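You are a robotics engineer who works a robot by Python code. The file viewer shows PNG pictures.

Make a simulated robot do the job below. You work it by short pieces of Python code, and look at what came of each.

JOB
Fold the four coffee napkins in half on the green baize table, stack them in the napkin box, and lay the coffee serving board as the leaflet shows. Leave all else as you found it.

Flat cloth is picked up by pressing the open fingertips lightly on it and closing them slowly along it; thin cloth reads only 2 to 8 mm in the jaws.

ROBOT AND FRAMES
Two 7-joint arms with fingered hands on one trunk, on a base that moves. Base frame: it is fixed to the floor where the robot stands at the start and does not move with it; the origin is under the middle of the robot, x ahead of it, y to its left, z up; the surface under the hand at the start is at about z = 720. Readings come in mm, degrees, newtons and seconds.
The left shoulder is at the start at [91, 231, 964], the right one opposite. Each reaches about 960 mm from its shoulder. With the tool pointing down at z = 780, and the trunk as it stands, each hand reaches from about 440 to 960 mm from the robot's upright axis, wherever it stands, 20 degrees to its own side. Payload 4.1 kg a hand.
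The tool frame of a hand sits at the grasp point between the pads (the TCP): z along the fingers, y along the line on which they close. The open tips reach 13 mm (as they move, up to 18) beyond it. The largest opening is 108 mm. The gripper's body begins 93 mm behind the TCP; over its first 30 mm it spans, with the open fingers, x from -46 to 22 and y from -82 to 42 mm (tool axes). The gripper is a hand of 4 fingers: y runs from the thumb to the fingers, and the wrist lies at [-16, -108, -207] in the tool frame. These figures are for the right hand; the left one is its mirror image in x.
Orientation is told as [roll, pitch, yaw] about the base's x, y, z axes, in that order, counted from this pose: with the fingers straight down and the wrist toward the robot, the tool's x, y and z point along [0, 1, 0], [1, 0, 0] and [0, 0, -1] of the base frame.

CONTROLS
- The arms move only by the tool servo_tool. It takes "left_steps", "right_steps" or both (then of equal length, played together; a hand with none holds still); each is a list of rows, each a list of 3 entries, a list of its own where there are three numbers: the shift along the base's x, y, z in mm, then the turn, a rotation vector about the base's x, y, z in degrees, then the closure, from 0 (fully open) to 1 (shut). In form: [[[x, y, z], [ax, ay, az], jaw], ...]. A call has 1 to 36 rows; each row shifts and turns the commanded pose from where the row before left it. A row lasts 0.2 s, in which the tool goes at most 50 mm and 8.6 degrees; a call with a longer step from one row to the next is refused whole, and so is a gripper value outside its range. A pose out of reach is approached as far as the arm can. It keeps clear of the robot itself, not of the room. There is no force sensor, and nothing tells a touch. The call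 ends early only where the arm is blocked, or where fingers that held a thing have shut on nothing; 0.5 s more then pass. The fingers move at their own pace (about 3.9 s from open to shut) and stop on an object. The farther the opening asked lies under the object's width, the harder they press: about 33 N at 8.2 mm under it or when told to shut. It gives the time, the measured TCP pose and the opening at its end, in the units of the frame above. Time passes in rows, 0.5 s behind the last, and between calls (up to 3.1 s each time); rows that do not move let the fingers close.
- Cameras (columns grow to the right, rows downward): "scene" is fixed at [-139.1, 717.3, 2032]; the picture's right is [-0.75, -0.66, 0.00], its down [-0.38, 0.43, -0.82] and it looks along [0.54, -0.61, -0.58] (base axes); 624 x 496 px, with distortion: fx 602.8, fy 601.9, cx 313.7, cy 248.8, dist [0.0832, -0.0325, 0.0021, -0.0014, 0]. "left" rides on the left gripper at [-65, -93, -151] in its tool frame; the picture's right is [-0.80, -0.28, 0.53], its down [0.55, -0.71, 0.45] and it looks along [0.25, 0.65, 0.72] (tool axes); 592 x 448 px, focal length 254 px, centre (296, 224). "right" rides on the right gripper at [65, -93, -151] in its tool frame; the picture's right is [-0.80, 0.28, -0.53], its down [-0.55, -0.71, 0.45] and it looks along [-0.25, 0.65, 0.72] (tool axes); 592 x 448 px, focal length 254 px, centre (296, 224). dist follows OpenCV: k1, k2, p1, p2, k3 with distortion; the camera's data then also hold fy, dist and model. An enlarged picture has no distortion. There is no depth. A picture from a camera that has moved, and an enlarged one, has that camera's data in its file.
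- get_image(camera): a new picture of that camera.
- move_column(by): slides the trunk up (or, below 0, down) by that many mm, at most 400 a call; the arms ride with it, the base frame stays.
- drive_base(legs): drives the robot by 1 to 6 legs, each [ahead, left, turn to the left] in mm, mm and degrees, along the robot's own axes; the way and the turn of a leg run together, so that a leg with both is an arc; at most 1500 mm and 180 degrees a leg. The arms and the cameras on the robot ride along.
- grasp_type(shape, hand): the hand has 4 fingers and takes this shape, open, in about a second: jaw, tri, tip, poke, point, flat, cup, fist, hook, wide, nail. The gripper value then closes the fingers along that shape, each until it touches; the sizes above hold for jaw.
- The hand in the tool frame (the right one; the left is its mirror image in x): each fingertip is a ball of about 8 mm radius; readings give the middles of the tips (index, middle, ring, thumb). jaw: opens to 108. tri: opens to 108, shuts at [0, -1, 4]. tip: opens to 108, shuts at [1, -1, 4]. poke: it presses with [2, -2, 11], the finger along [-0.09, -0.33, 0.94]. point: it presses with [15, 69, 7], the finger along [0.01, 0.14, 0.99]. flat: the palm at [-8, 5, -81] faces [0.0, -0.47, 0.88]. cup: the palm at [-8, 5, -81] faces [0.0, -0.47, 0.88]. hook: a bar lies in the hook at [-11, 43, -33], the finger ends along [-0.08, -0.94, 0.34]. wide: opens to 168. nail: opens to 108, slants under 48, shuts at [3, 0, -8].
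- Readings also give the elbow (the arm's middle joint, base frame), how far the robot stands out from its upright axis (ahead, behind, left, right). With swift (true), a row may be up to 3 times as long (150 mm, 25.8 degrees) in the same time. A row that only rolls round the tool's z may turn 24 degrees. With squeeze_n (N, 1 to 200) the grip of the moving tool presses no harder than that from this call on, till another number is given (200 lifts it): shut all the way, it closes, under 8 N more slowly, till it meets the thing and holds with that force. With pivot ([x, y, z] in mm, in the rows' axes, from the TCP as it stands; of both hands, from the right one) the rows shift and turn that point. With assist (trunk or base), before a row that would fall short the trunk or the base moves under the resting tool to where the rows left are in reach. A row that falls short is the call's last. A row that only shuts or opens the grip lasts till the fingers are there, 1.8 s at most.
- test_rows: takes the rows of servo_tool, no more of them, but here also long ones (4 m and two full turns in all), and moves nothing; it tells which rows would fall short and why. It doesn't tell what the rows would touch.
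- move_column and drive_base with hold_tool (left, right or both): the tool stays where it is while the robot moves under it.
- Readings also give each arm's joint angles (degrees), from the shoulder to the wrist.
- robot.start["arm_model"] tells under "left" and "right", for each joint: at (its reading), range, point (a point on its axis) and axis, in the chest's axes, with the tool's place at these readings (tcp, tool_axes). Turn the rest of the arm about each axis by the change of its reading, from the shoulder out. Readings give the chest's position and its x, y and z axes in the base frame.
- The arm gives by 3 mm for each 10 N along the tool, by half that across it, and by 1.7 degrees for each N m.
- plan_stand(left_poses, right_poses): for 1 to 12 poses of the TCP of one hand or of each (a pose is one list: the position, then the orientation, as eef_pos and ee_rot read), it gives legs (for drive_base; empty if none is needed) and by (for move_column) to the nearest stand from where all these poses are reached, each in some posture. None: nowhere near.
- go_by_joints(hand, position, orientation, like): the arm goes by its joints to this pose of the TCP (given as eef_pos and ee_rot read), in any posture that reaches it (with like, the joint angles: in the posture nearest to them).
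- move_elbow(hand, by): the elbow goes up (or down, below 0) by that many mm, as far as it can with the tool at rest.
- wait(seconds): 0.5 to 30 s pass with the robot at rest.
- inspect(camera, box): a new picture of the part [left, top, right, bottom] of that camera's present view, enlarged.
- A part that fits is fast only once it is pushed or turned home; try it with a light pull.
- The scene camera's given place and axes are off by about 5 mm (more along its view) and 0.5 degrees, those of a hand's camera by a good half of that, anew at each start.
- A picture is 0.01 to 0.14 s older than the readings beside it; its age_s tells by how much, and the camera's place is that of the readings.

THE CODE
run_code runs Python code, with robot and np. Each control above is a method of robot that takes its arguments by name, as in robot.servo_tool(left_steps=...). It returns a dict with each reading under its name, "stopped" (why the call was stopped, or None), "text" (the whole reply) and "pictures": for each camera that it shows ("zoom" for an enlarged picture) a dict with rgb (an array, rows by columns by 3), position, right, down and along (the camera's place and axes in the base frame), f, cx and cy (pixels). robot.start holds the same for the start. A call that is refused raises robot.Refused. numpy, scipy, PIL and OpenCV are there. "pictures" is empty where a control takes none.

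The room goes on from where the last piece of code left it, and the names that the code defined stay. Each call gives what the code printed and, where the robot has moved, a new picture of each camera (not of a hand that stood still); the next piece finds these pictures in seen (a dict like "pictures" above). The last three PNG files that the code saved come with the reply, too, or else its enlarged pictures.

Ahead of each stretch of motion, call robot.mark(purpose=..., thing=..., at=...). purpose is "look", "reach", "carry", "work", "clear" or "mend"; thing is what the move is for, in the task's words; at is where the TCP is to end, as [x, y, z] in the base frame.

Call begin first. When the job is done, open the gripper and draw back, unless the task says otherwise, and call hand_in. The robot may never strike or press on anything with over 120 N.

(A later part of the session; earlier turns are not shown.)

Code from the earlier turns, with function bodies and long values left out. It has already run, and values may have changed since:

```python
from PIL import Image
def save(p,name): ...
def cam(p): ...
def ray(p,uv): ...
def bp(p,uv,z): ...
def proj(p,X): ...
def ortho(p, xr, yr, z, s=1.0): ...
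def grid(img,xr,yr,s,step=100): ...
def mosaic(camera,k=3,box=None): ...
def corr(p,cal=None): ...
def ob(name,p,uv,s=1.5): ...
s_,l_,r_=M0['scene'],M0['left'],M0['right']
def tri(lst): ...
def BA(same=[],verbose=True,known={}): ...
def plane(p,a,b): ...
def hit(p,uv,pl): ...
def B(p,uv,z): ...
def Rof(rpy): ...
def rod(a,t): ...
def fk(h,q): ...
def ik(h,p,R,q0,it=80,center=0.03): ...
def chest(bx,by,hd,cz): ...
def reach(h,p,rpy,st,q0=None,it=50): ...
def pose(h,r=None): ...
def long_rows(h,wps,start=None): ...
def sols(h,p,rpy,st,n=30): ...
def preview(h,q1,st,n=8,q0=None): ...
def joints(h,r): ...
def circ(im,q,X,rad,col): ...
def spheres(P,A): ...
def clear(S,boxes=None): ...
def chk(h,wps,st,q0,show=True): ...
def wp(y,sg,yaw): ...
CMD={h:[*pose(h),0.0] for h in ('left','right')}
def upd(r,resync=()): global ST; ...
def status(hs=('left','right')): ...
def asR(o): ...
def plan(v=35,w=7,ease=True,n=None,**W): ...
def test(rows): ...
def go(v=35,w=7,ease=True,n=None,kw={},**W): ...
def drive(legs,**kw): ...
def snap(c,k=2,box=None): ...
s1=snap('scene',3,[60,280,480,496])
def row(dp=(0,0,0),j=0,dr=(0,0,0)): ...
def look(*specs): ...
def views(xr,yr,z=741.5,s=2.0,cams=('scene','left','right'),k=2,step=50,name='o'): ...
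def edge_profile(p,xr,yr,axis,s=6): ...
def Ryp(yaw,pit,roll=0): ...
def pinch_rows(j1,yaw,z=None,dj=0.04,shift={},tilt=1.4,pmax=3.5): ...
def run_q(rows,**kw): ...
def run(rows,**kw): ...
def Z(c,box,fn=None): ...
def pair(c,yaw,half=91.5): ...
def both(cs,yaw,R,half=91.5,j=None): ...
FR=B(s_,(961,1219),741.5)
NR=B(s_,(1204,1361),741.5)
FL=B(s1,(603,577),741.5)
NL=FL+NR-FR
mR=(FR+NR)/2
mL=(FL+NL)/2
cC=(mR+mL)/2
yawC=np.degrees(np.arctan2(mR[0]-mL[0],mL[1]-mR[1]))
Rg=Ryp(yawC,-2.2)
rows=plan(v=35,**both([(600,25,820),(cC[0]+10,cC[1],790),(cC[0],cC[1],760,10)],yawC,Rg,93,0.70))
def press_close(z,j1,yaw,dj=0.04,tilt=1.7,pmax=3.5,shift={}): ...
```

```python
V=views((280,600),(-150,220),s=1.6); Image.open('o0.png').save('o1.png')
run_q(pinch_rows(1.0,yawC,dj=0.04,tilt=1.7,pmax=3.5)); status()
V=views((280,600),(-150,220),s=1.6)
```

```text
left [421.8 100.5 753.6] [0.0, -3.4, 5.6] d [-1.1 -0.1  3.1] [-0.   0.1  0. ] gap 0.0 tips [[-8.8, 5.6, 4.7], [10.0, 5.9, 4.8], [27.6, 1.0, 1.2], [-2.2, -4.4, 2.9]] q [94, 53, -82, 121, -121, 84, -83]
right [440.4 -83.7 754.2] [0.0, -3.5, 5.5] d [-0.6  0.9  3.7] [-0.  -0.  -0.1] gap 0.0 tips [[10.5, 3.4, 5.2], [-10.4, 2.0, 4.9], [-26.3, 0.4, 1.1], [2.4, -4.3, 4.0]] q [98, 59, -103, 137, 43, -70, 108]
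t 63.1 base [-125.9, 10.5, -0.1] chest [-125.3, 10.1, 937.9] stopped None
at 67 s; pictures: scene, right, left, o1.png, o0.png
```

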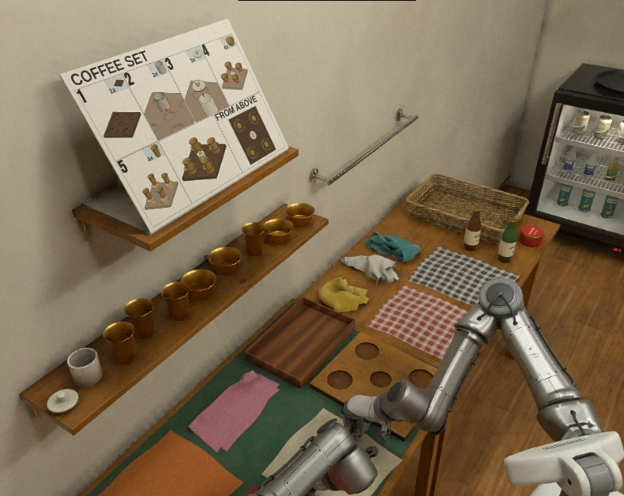

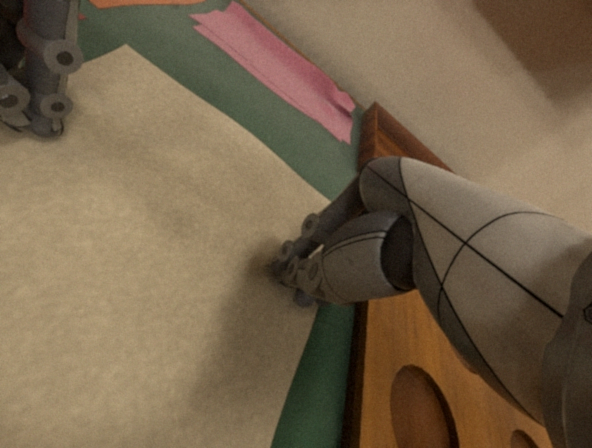

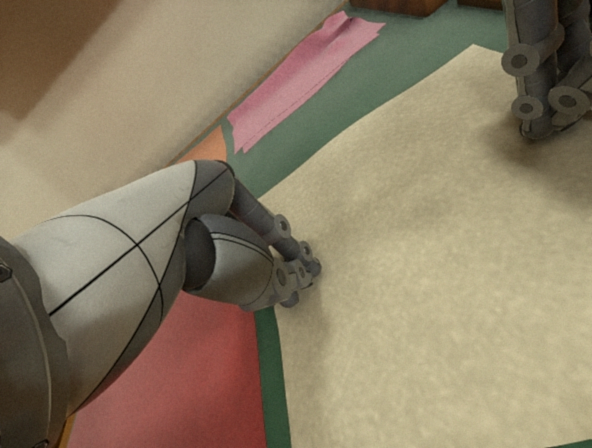

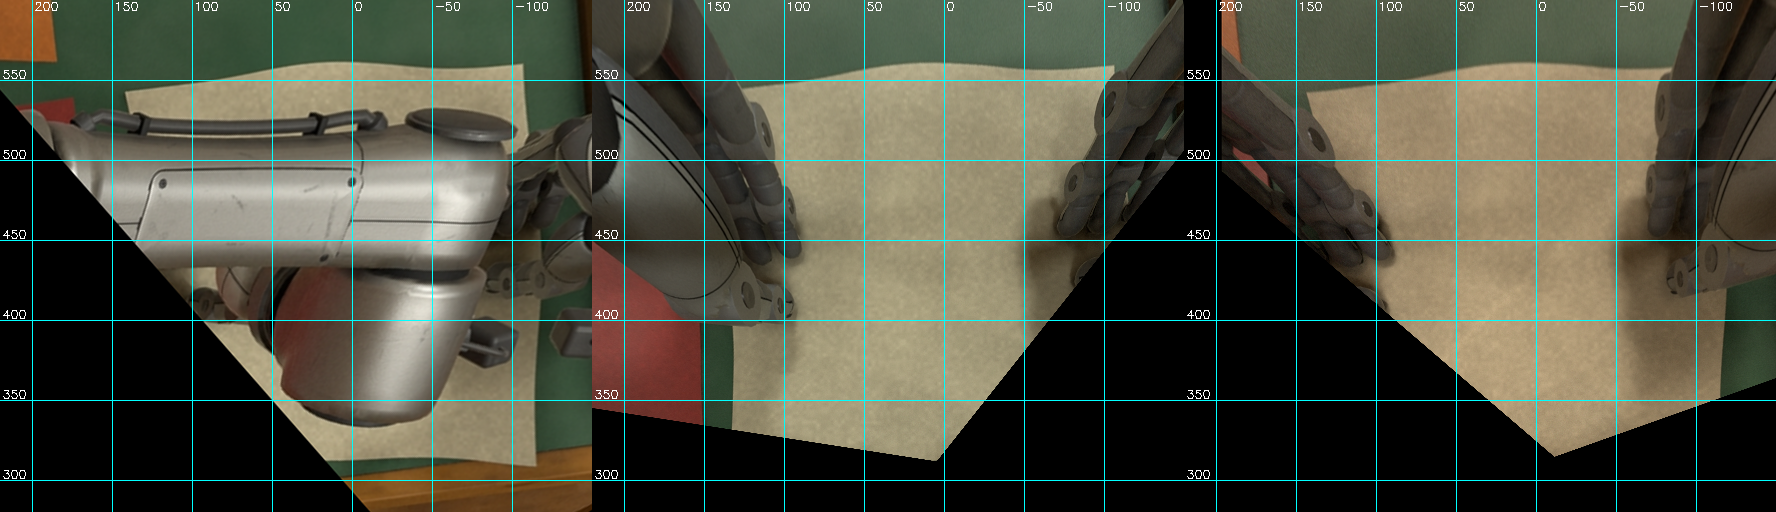

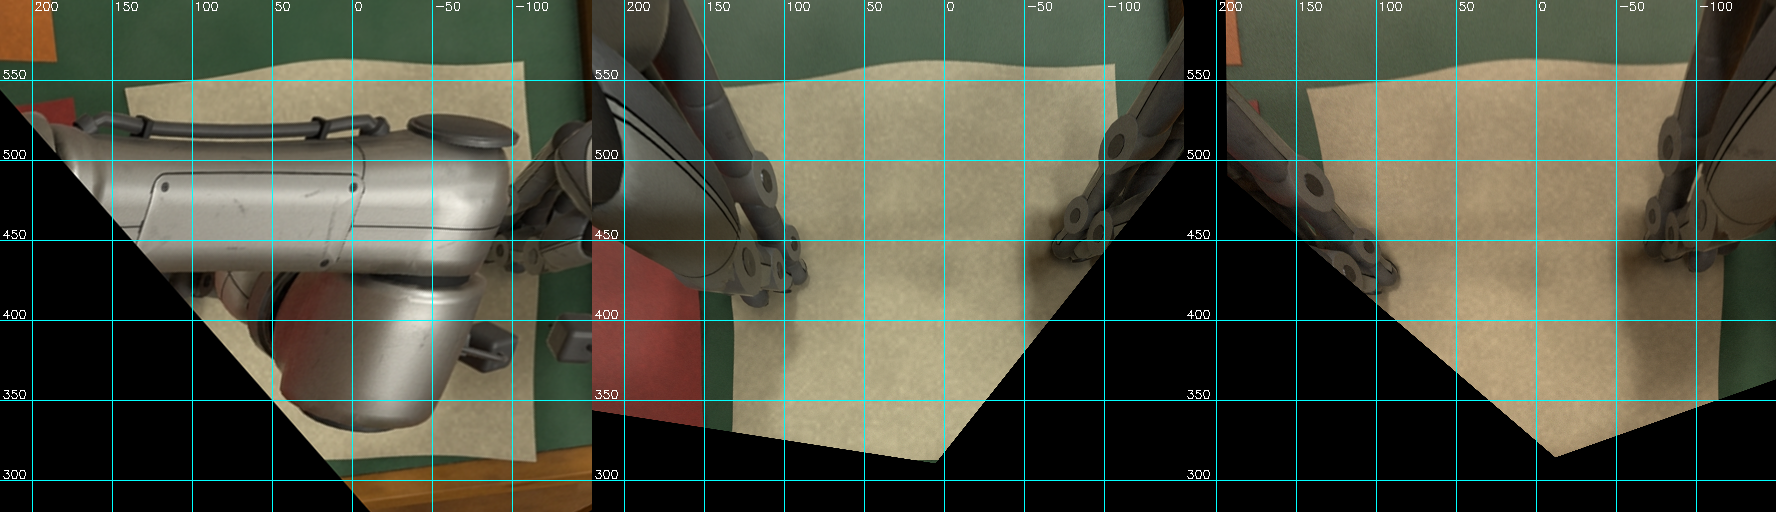

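```python
robot.mark(purpose='mend',thing='cream coffee napkin',at=[434,-83,751])
yawC=3.7; Rg=Ryp(yawC,-1.3); pl,pr=CMD['left'][0].copy(),CMD['right'][0].copy()
a,b=pair((428.3,9.5,764),yawC,93)
go(ease=False,left=[((*pl[:2],764),None,1.0,7),(a,Rg,0.35)],right=[((*pr[:2],764),None,1.0,7),(b,Rg,0.35)])
def slow(rows,skip=0):
    return {h:x[:skip]+[y for r_ in x[skip:] for y in (r_,row((0,0,0.0),r_[2]))] for h,x in rows.items()}
robot.mark(purpose='work',thing='cream coffee napkin',at=[434,-83,751])
run_q(slow(press_close(750.3,0.55,yawC,dj=0.0335),4)); status()
V=views((280,600),(-150,220),s=1.6)
a=Z('left',[230,0,592,400],'o1.png'); b=Z('right',[0,0,362,400],'o2.png')
```

```text
STOPPED stopped in row 1 (left hand): the held thing left the tool; the commanded pose is now the measured one
Traceback (most recent call last):
  File "code40", line 5, in <module>
    go(ease=False,left=[((*pl[:2],764),None,1.0,7),(a,Rg,0.35)],right=[((*pr[:2],764),None,1.0,7),(b,Rg,0.35)])
    ~~^^^^^^^^^^^^^^^^^^^^^^^^^^^^^^^^^^^^^^^^^^^^^^^^^^^^^^^^^^^^^^^^^^^^^^^^^^^^^^^^^^^^^^^^^^^^^^^^^^^^^^^^^
  File "code14", line 54, in go
    def go(v=35,w=7,ease=True,n=None,kw={},**W): return run(plan(v,w,ease,n,**W),**kw)
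                                                        ~~~^^^^^^^^^^^^^^^^^^^^^^^^^^^
  File "code28", line 19, in run
    print('STOPPED',r['stopped']); upd(r,rows.keys()); raise RuntimeError('stopped: '+str(r['stopped']))
                                                       ^^^^^^^^^^^^^^^^^^^^^^^^^^^^^^^^^^^^^^^^^^^^^^^^^
RuntimeError: stopped: stopped in row 1 (left hand): the held thing left the tool; the commanded pose is now the measured one
at 67 s; pictures: scene, right, left
```

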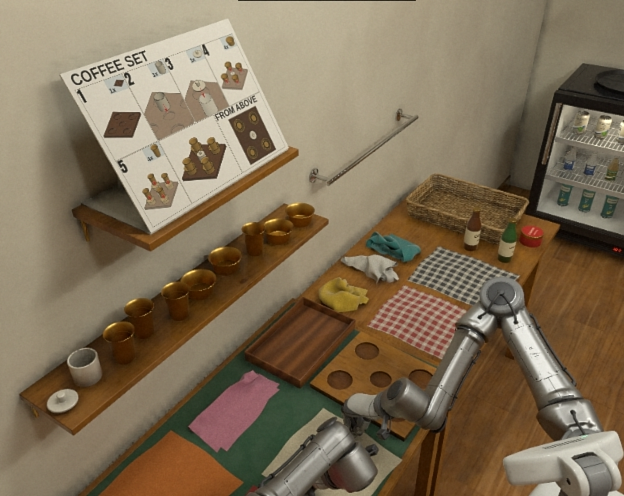

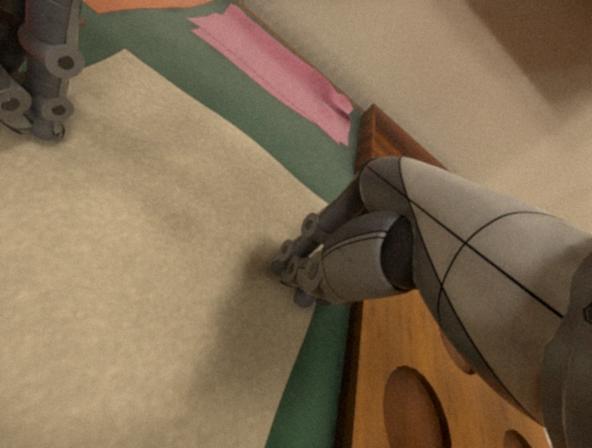

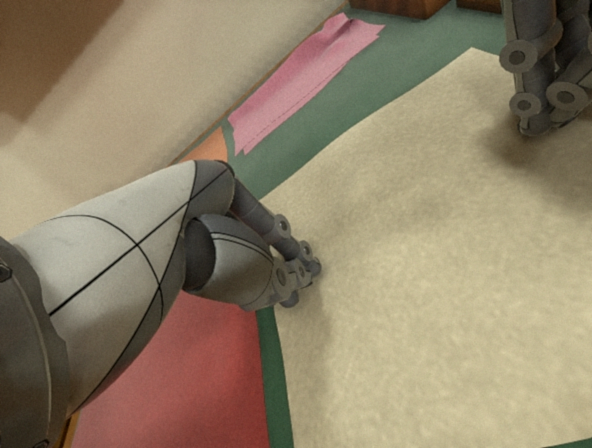

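```python
for h in CMD: CMD[h][2]=1.0
go(ease=False,left=[((*pl[:2],764),None,1.0,7),(a,Rg,0.35)],right=[((*pr[:2],764),None,1.0,7),(b,Rg,0.35)])
def slow(rows,skip=0):
    return {h:x[:skip]+[y for r_ in x[skip:] for y in (r_,row((0,0,0.0),r_[2]))] for h,x in rows.items()}
robot.mark(purpose='work',thing='cream coffee napkin',at=[434,-83,751])
run_q(slow(press_close(750.3,0.55,yawC,dj=0.0335),4)); status()
V=views((280,600),(-150,220),s=1.6)
_=Z('left',[230,0,592,400],'o1.png'); _=Z('right',[0,0,362,400],'o2.png')
```

```text
STOPPED stopped in row 12 (right hand): the held thing left the tool; the commanded pose is now the measured one
left [422.8 102.3 753.7] [-0.2, -1.2, 3.7] d [0. 0. 0.] [0. 0. 0.] gap 60.5 tips [[-8.2, 35.9, 5.2], [9.8, 35.6, 5.2], [28.1, 35.8, 0.6], [4.4, -41.0, 2.9]] q [94, 54, -81, 120, -119, 81, -87]
right [435.  -82.6 753.5] [-0.1, -1.2, 3.9] d [0. 0. 0.] [0. 0. 0.] gap 59.2 tips [[8.9, 36.5, 3.8], [-10.1, 36.0, 3.1], [-28.1, 35.8, 1.5], [-3.4, -39.3, 2.7]] q [99, 58, -102, 137, 47, -71, 108]
t 75.7 base [-125.9, 10.5, -0.1] chest [-124.3, 10.3, 937.6] stopped stopped in row 12 (right hand): the held thing left the tool; the commanded pose is now the measured one
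at 76 s; pictures: scene, right, left, o0.png, o1.png, o2.png
```

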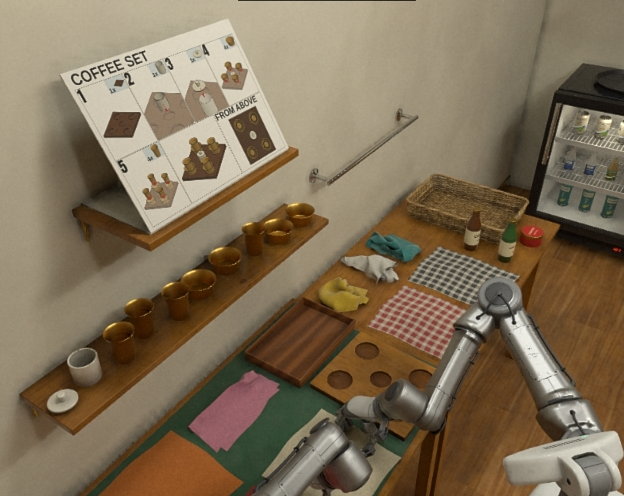

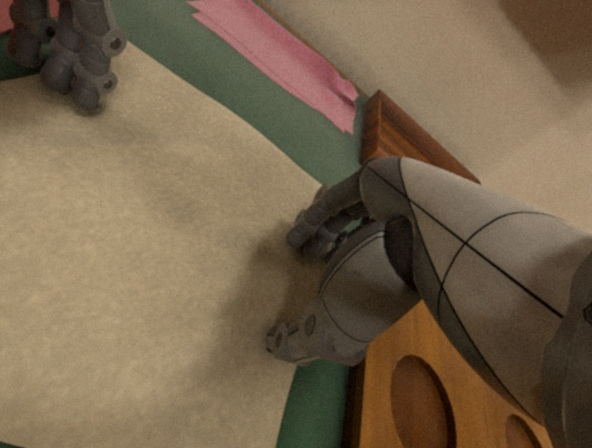

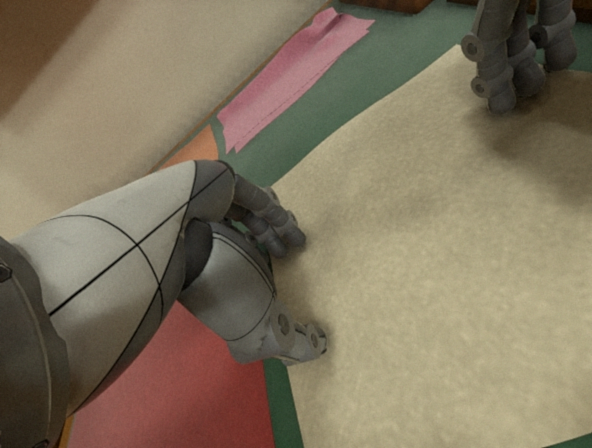

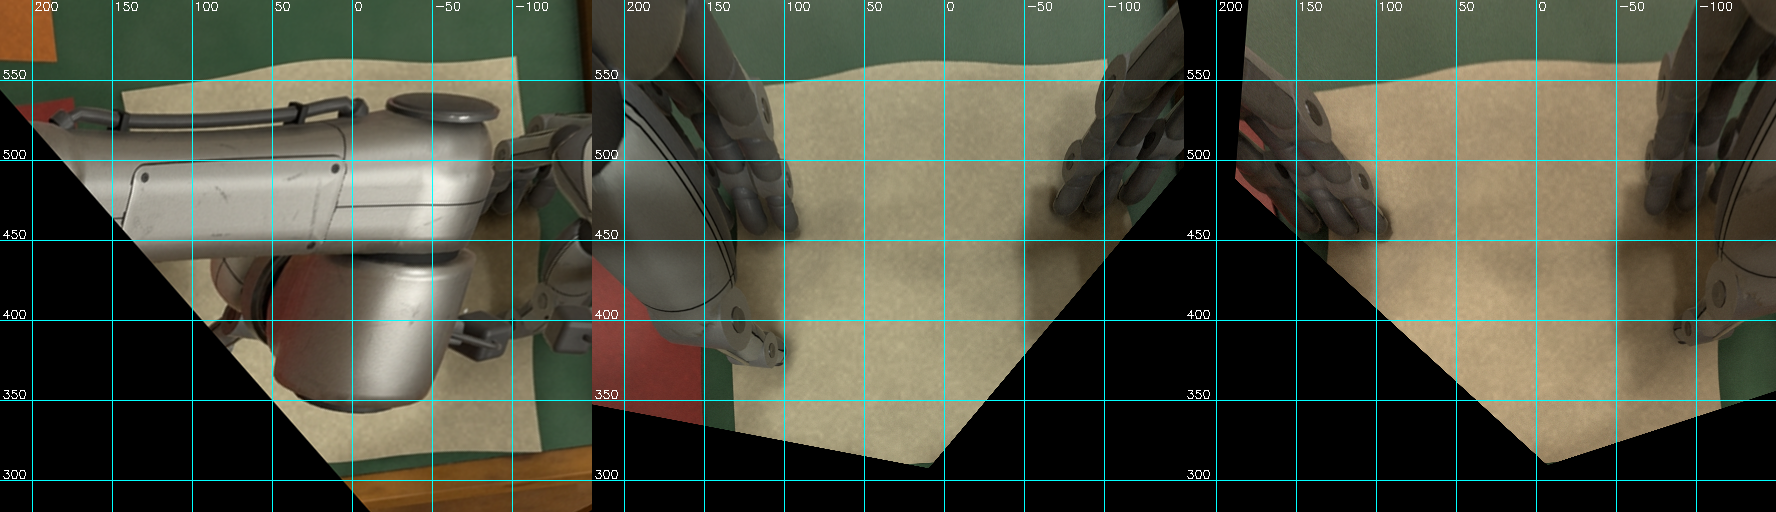

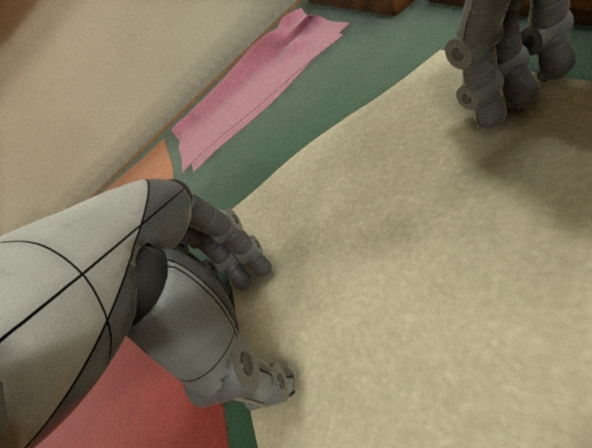

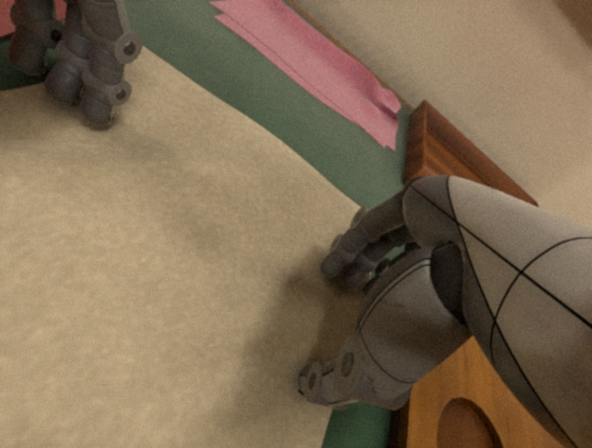

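```python
def close_to(j1,yaw,z,dj=0.04,tries=3,**kw):
    for k in range(tries):
        rows=pinch_rows(j1,yaw,dj=dj,**kw)
        for h in rows:
            dz=(z[h] if isinstance(z,dict) else z)-CMD[h][0][2]
            rows[h][0][0][2]+=dz*0.7; rows[h][min(1,len(rows[h])-1)][0][2]+=dz*0.3
        if run_q(rows): return True
        j=min(CMD[h][2] for h in CMD)
        for h in CMD: CMD[h][2]=j
    return False
for h in CMD: CMD[h][2]=0.45
close_to(0.65,yawC,751.0,tilt=1.6); status()
V=views((280,600),(-150,220),s=1.6)
_=Z('left',[230,0,592,400],'o1.png'); _=Z('right',[0,0,362,400],'o2.png')
```

```text
left [421.2 102.1 753.8] [0.1, -1.5, 3.7] d [-1.6 -0.2  2.8] [0.1 0.3 0. ] gap 56.4 tips [[-8.2, 35.9, 5.2], [10.0, 36.2, 4.3], [28.1, 35.8, 0.6], [3.4, -35.5, 2.2]] q [94, 54, -81, 120, -119, 81, -87]
right [433.3 -82.7 753.4] [-0.2, -1.2, 4.0] d [-1.7 -0.1  2.4] [-0.2  0.6  0.3] gap 45.2 tips [[9.2, 26.0, 3.8], [-10.2, 26.4, 4.0], [-26.7, 26.8, 1.5], [-3.3, -33.6, 2.8]] q [99, 58, -102, 137, 47, -71, 108]
t 77.3 base [-126.0, 10.5, -0.1] chest [-125.7, 10.2, 937.8] stopped None
at 78 s; pictures: scene, right, left, o0.png, o1.png, o2.png
```

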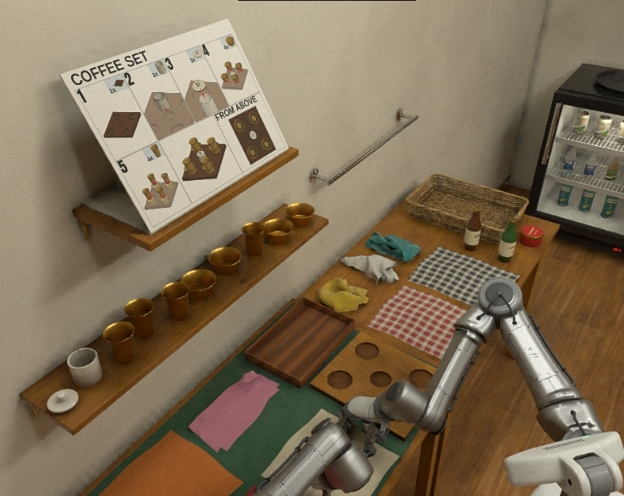

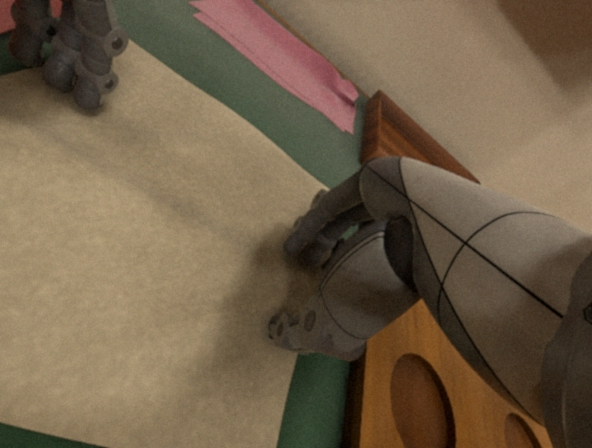

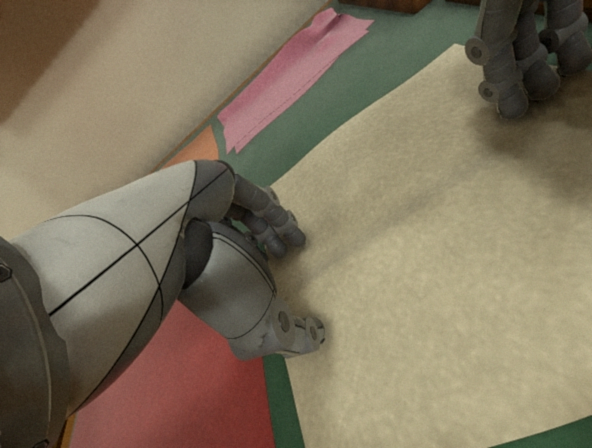

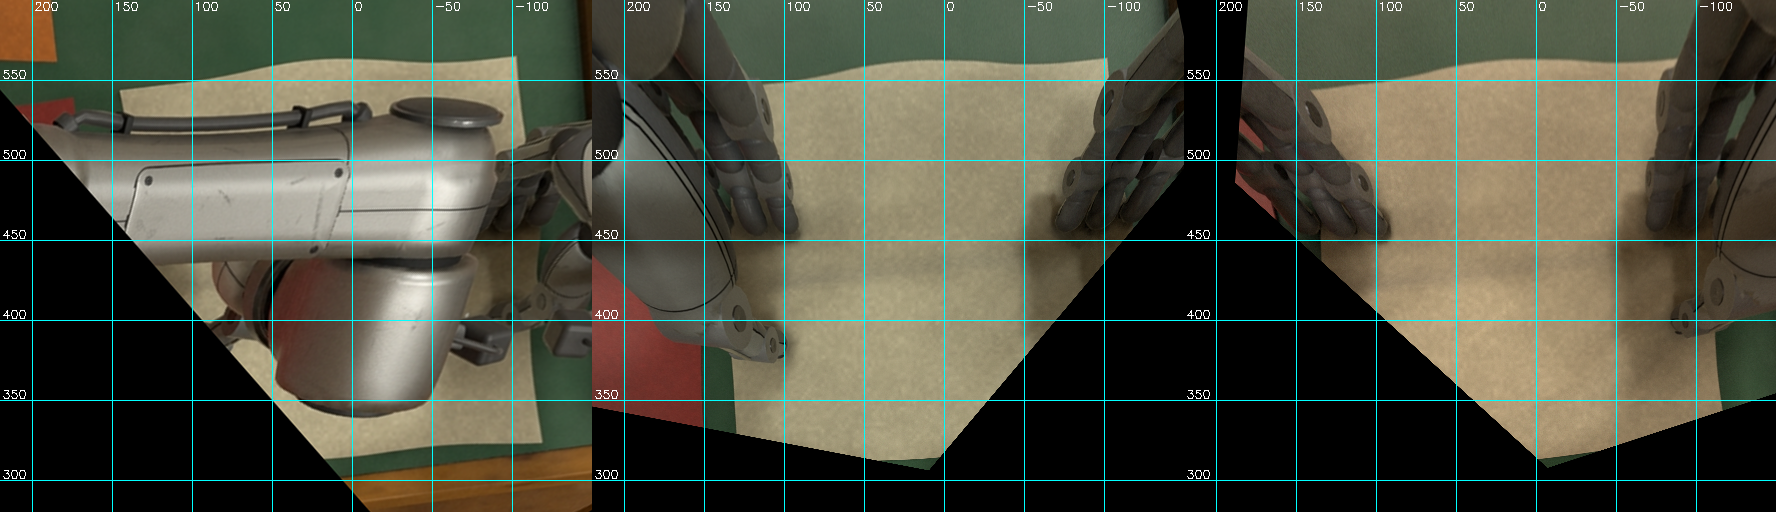

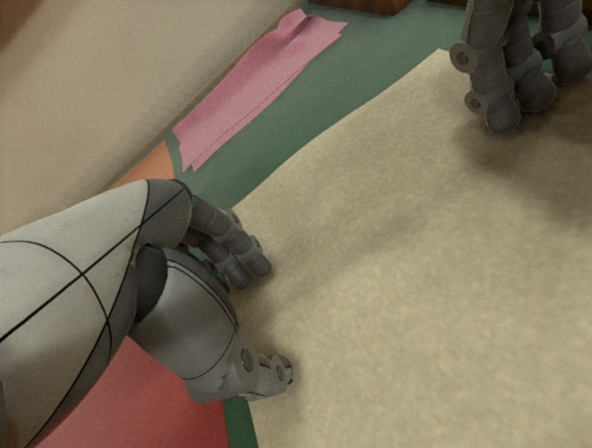

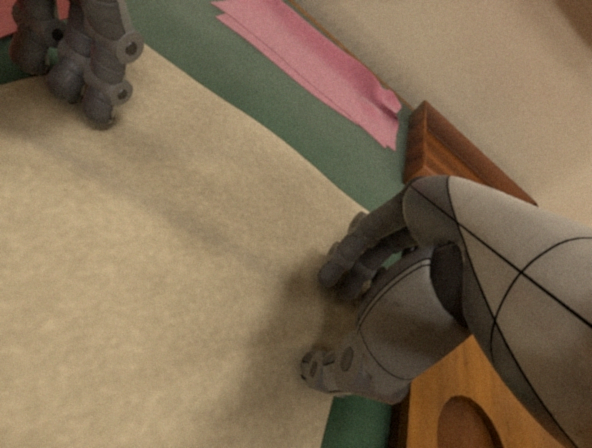

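```python
close_to(1.0,yawC,751.6,tilt=1.5); status()
V=views((280,600),(-150,220),s=1.6)
_=Z('left',[230,0,592,400],'o1.png'); _=Z('right',[0,0,362,400],'o2.png')
```

```text
left [422.8 101.5 753.3] [0.1, -3.8, 3.9] d [ 0.  -0.8  1.7] [ 0.1 -0.3  0.2] gap 0.0 tips [[-9.5, 3.3, 3.5], [9.3, 2.9, 3.6], [27.6, -0.4, -0.2], [-0.7, -7.0, 0.6]] q [94, 54, -81, 121, -122, 82, -84]
right [434.6 -82.9 752.2] [0.0, -3.8, 3.7] d [-0.4 -0.3  0.6] [ 0.  -0.3 -0. ] gap 1.0 tips [[9.0, 10.1, 3.2], [-10.3, -2.2, -1.4], [-28.3, 4.1, 0.6], [3.0, 4.2, -2.5]] q [98, 58, -102, 138, 43, -72, 110]
t 85.5 base [-125.9, 10.5, -0.1] chest [-124.9, 10.0, 937.8] stopped None
at 86 s; pictures: scene, right, left, o0.png, o1.png, o2.png
```

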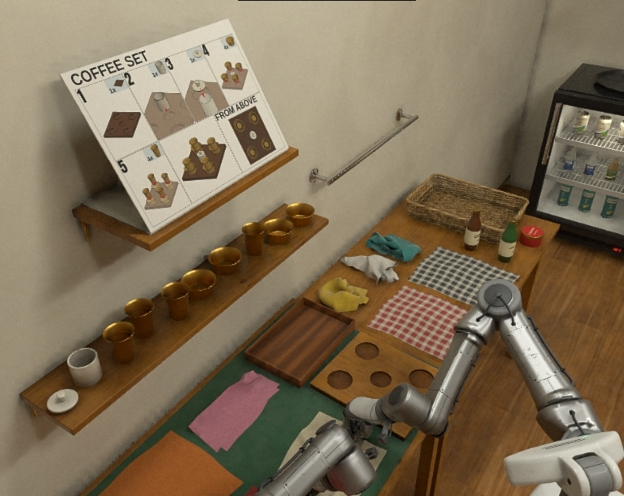

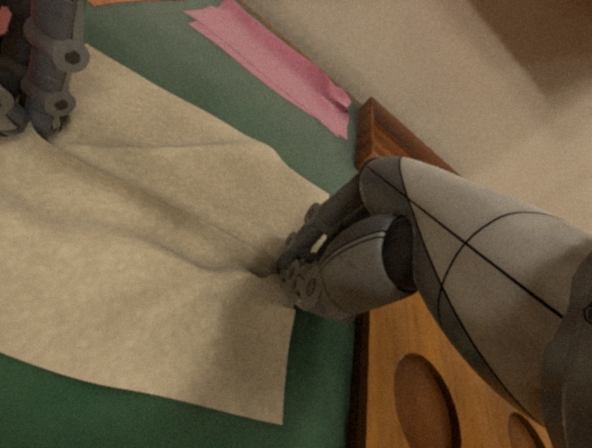

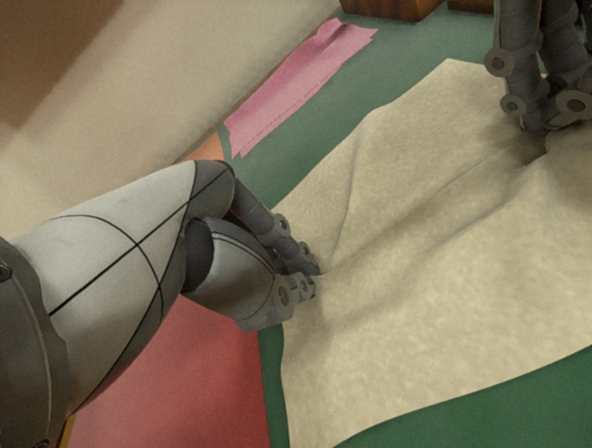

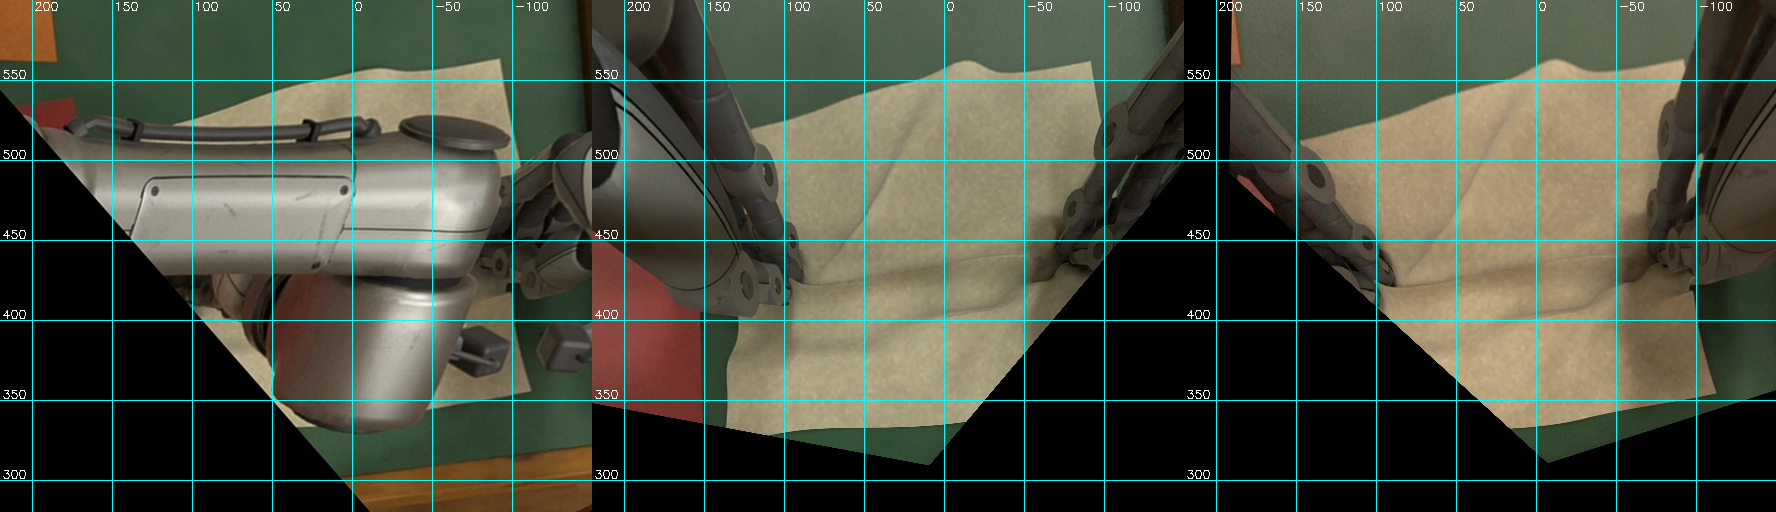

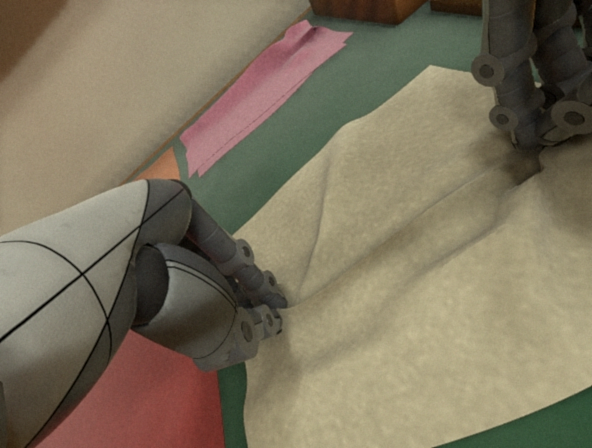

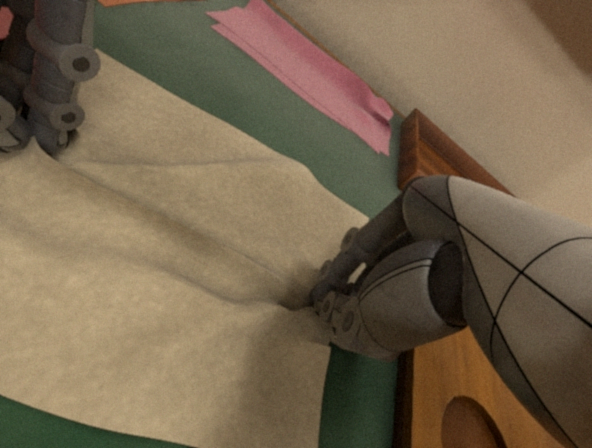

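```python
def ZZ(specs,fn='o0.png'):
    ims=[Z(c,b)['rgb'] for c,b in specs]; H=max(i.shape[0] for i in ims)
    ims=[np.pad(i,((0,H-i.shape[0]),(0,0),(0,0))) for i in ims]
    im=np.hstack(ims).astype(float); im=np.clip((im/255)**0.7*255*1.15,0,255).astype('uint8'); Image.fromarray(im).save(fn)
ZZ([('left',[480,80,592,180]),('right',[0,80,112,180])],'o0.png')
ZZ([('left',[260,230,360,330]),('right',[240,230,340,330])],'o1.png')
ZZ([('scene',[335,400,405,470])],'o2.png')
```

```text
at 86 s; pictures: o0.png, o1.png, o2.png
```

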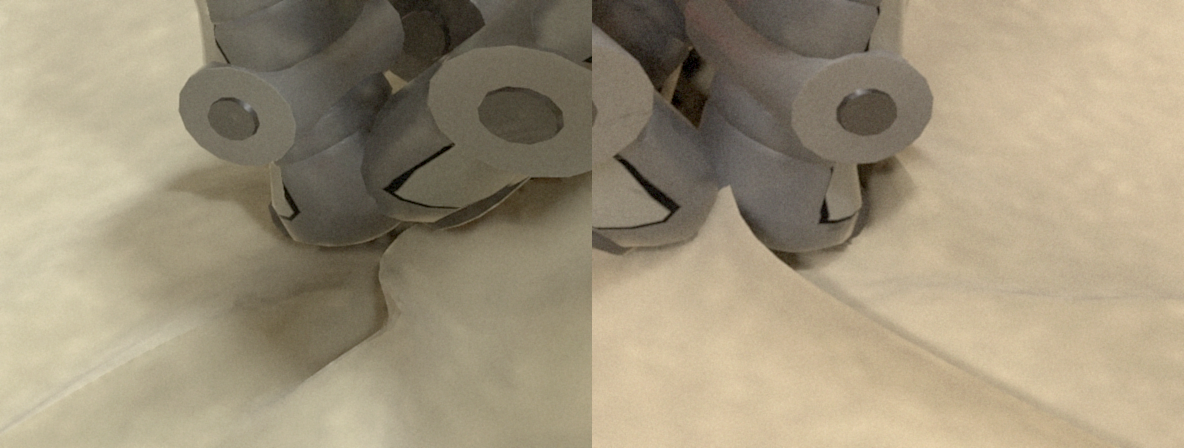

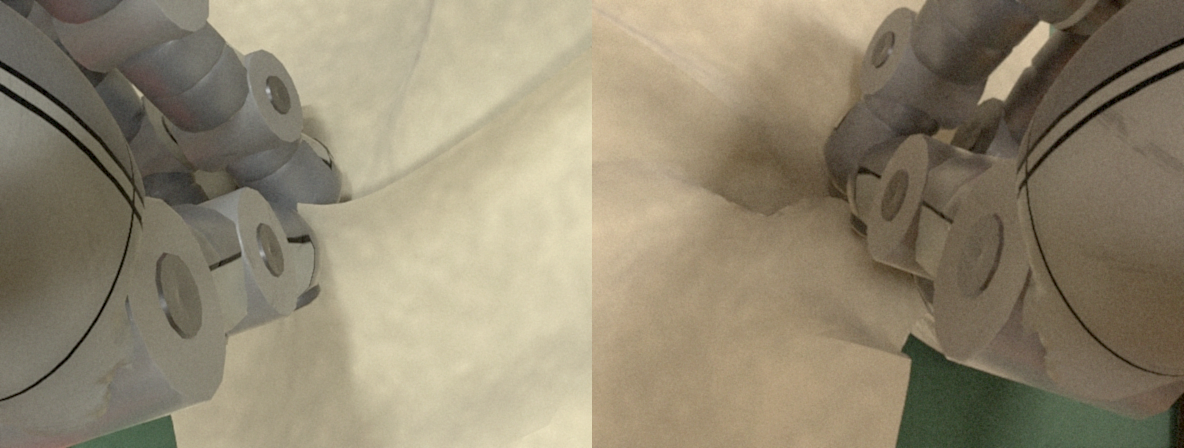

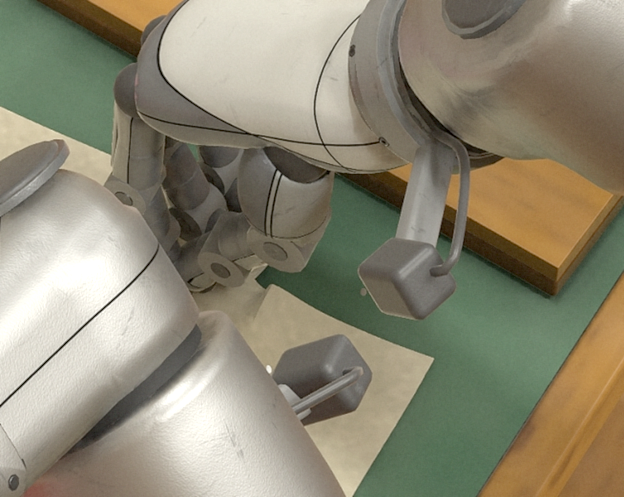

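```python
robot.mark(purpose='work',thing='cream coffee napkin',at=[435,-83,795])
pl,pr=CMD['left'][0].copy(),CMD['right'][0].copy()
run_q(plan(v=8,left=[((*pl[:2],795),None)],right=[((*pr[:2],795),None)])); status()
V=views((280,600),(-150,220),s=1.6)
_=Z('left',[230,0,592,448],'o1.png'); _=Z('right',[0,0,362,448],'o2.png')
```

```text
STOPPED stopped in row 6 (right hand): the held thing left the tool; the commanded pose is now the measured one
left [422.3 102.6 786.5] [0.2, -3.7, 3.8] d [0. 0. 0.] [0. 0. 0.] gap 0.0 tips [[-9.9, 2.7, 5.0], [9.7, 0.5, 3.6], [27.6, -0.4, -0.2], [-2.0, -5.2, 1.9]] q [96, 56, -79, 121, -117, 83, -87]
right [434.8 -82.9 786. ] [0.0, -3.7, 3.7] d [0. 0. 0.] [0. 0. 0.] gap 0.0 tips [[11.7, 7.9, 5.4], [-10.0, -2.7, 0.0], [-28.3, 4.1, 0.6], [3.2, 3.9, -1.3]] q [101, 60, -100, 138, 49, -72, 108]
t 87.3 base [-125.9, 10.6, -0.1] chest [-124.2, 10.3, 937.7] stopped stopped in row 6 (right hand): the held thing left the tool; the commanded pose is now the measured one
at 87 s; pictures: scene, right, left, o0.png, o1.png, o2.png
```

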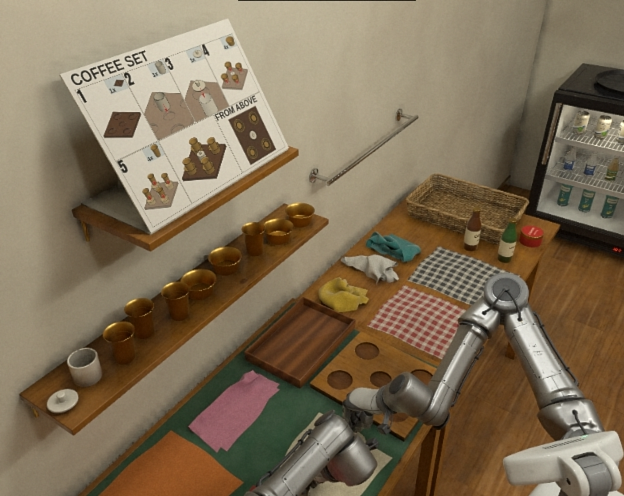

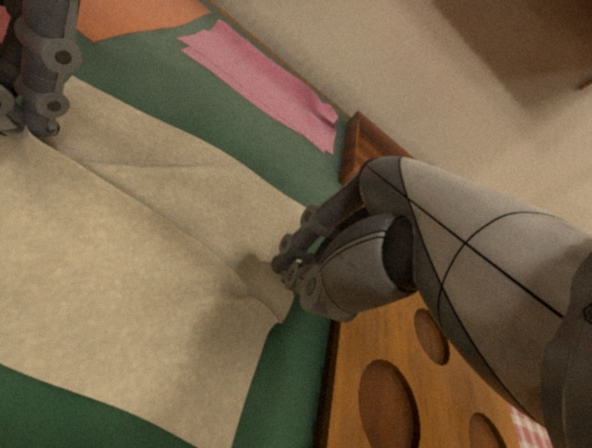

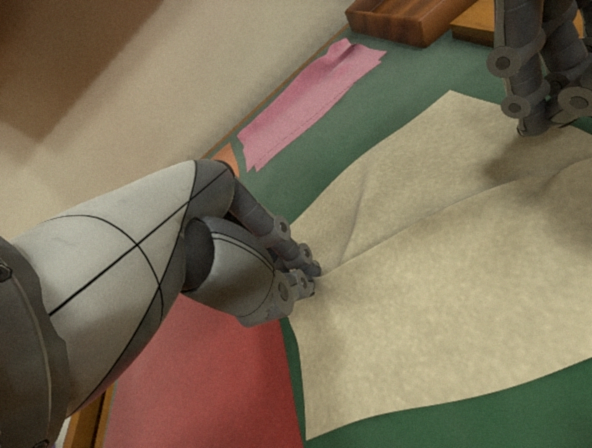

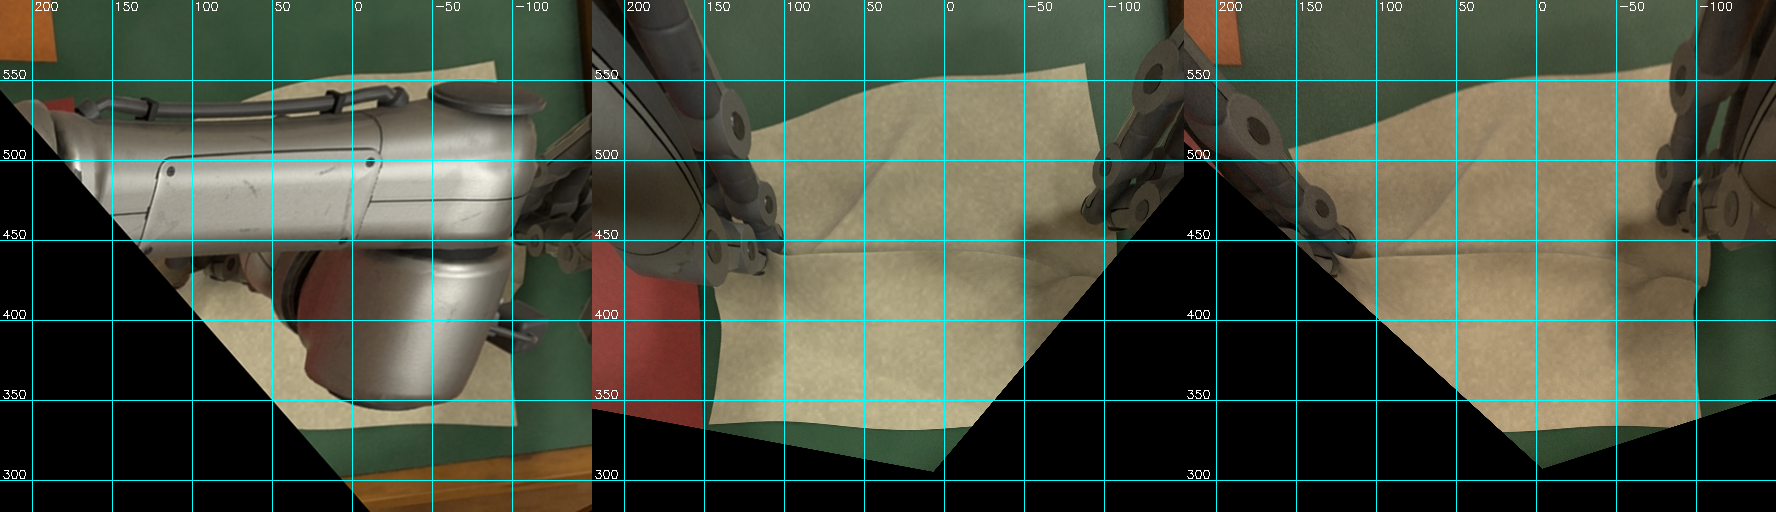

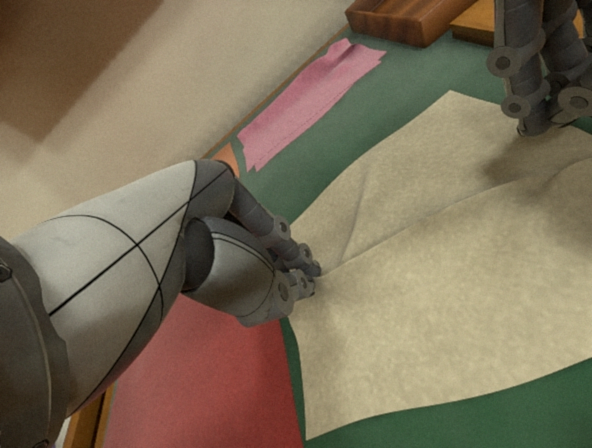

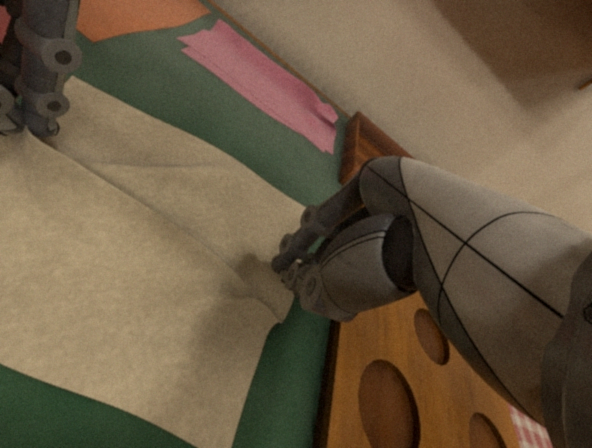

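```python
robot.mark(purpose='mend',thing='cream coffee napkin',at=[436,-78,760])
for h in CMD: CMD[h][2]=1.0
run_q(plan(ease=False,left=[((423,108,818),None)],right=[((436,-80,800),Ryp(3.7,-1.5),0.5)])); status()
V=views((280,600),(-150,220),s=1.6)
_=Z('left',[230,0,592,448],'o1.png'); _=Z('right',[0,0,362,448],'o2.png')
```

```text
left [423.4 107.9 817.3] [0.2, -3.7, 3.8] d [ 0.4 -0.1 -0.7] [0. 0. 0.] gap 0.0 tips [[-9.9, 2.7, 5.0], [9.3, 1.6, 4.3], [27.6, -0.4, -0.2], [-2.0, -5.2, 1.9]] q [99, 58, -78, 120, -114, 84, -90]
right [436.1 -80.2 799.7] [-0.1, -1.5, 3.7] d [ 0.1 -0.2 -0.3] [-0.1 -0.  -0. ] gap 49.0 tips [[8.6, 33.7, 3.8], [-9.9, 33.7, 4.4], [-28.0, 34.3, -0.7], [-2.7, -34.0, 3.7]] q [103, 60, -98, 137, 55, -72, 105]
t 89.8 base [-125.9, 10.5, -0.1] chest [-124.1, 10.3, 937.7] stopped None
at 90 s; pictures: scene, right, left, o0.png, o1.png, o2.png
```

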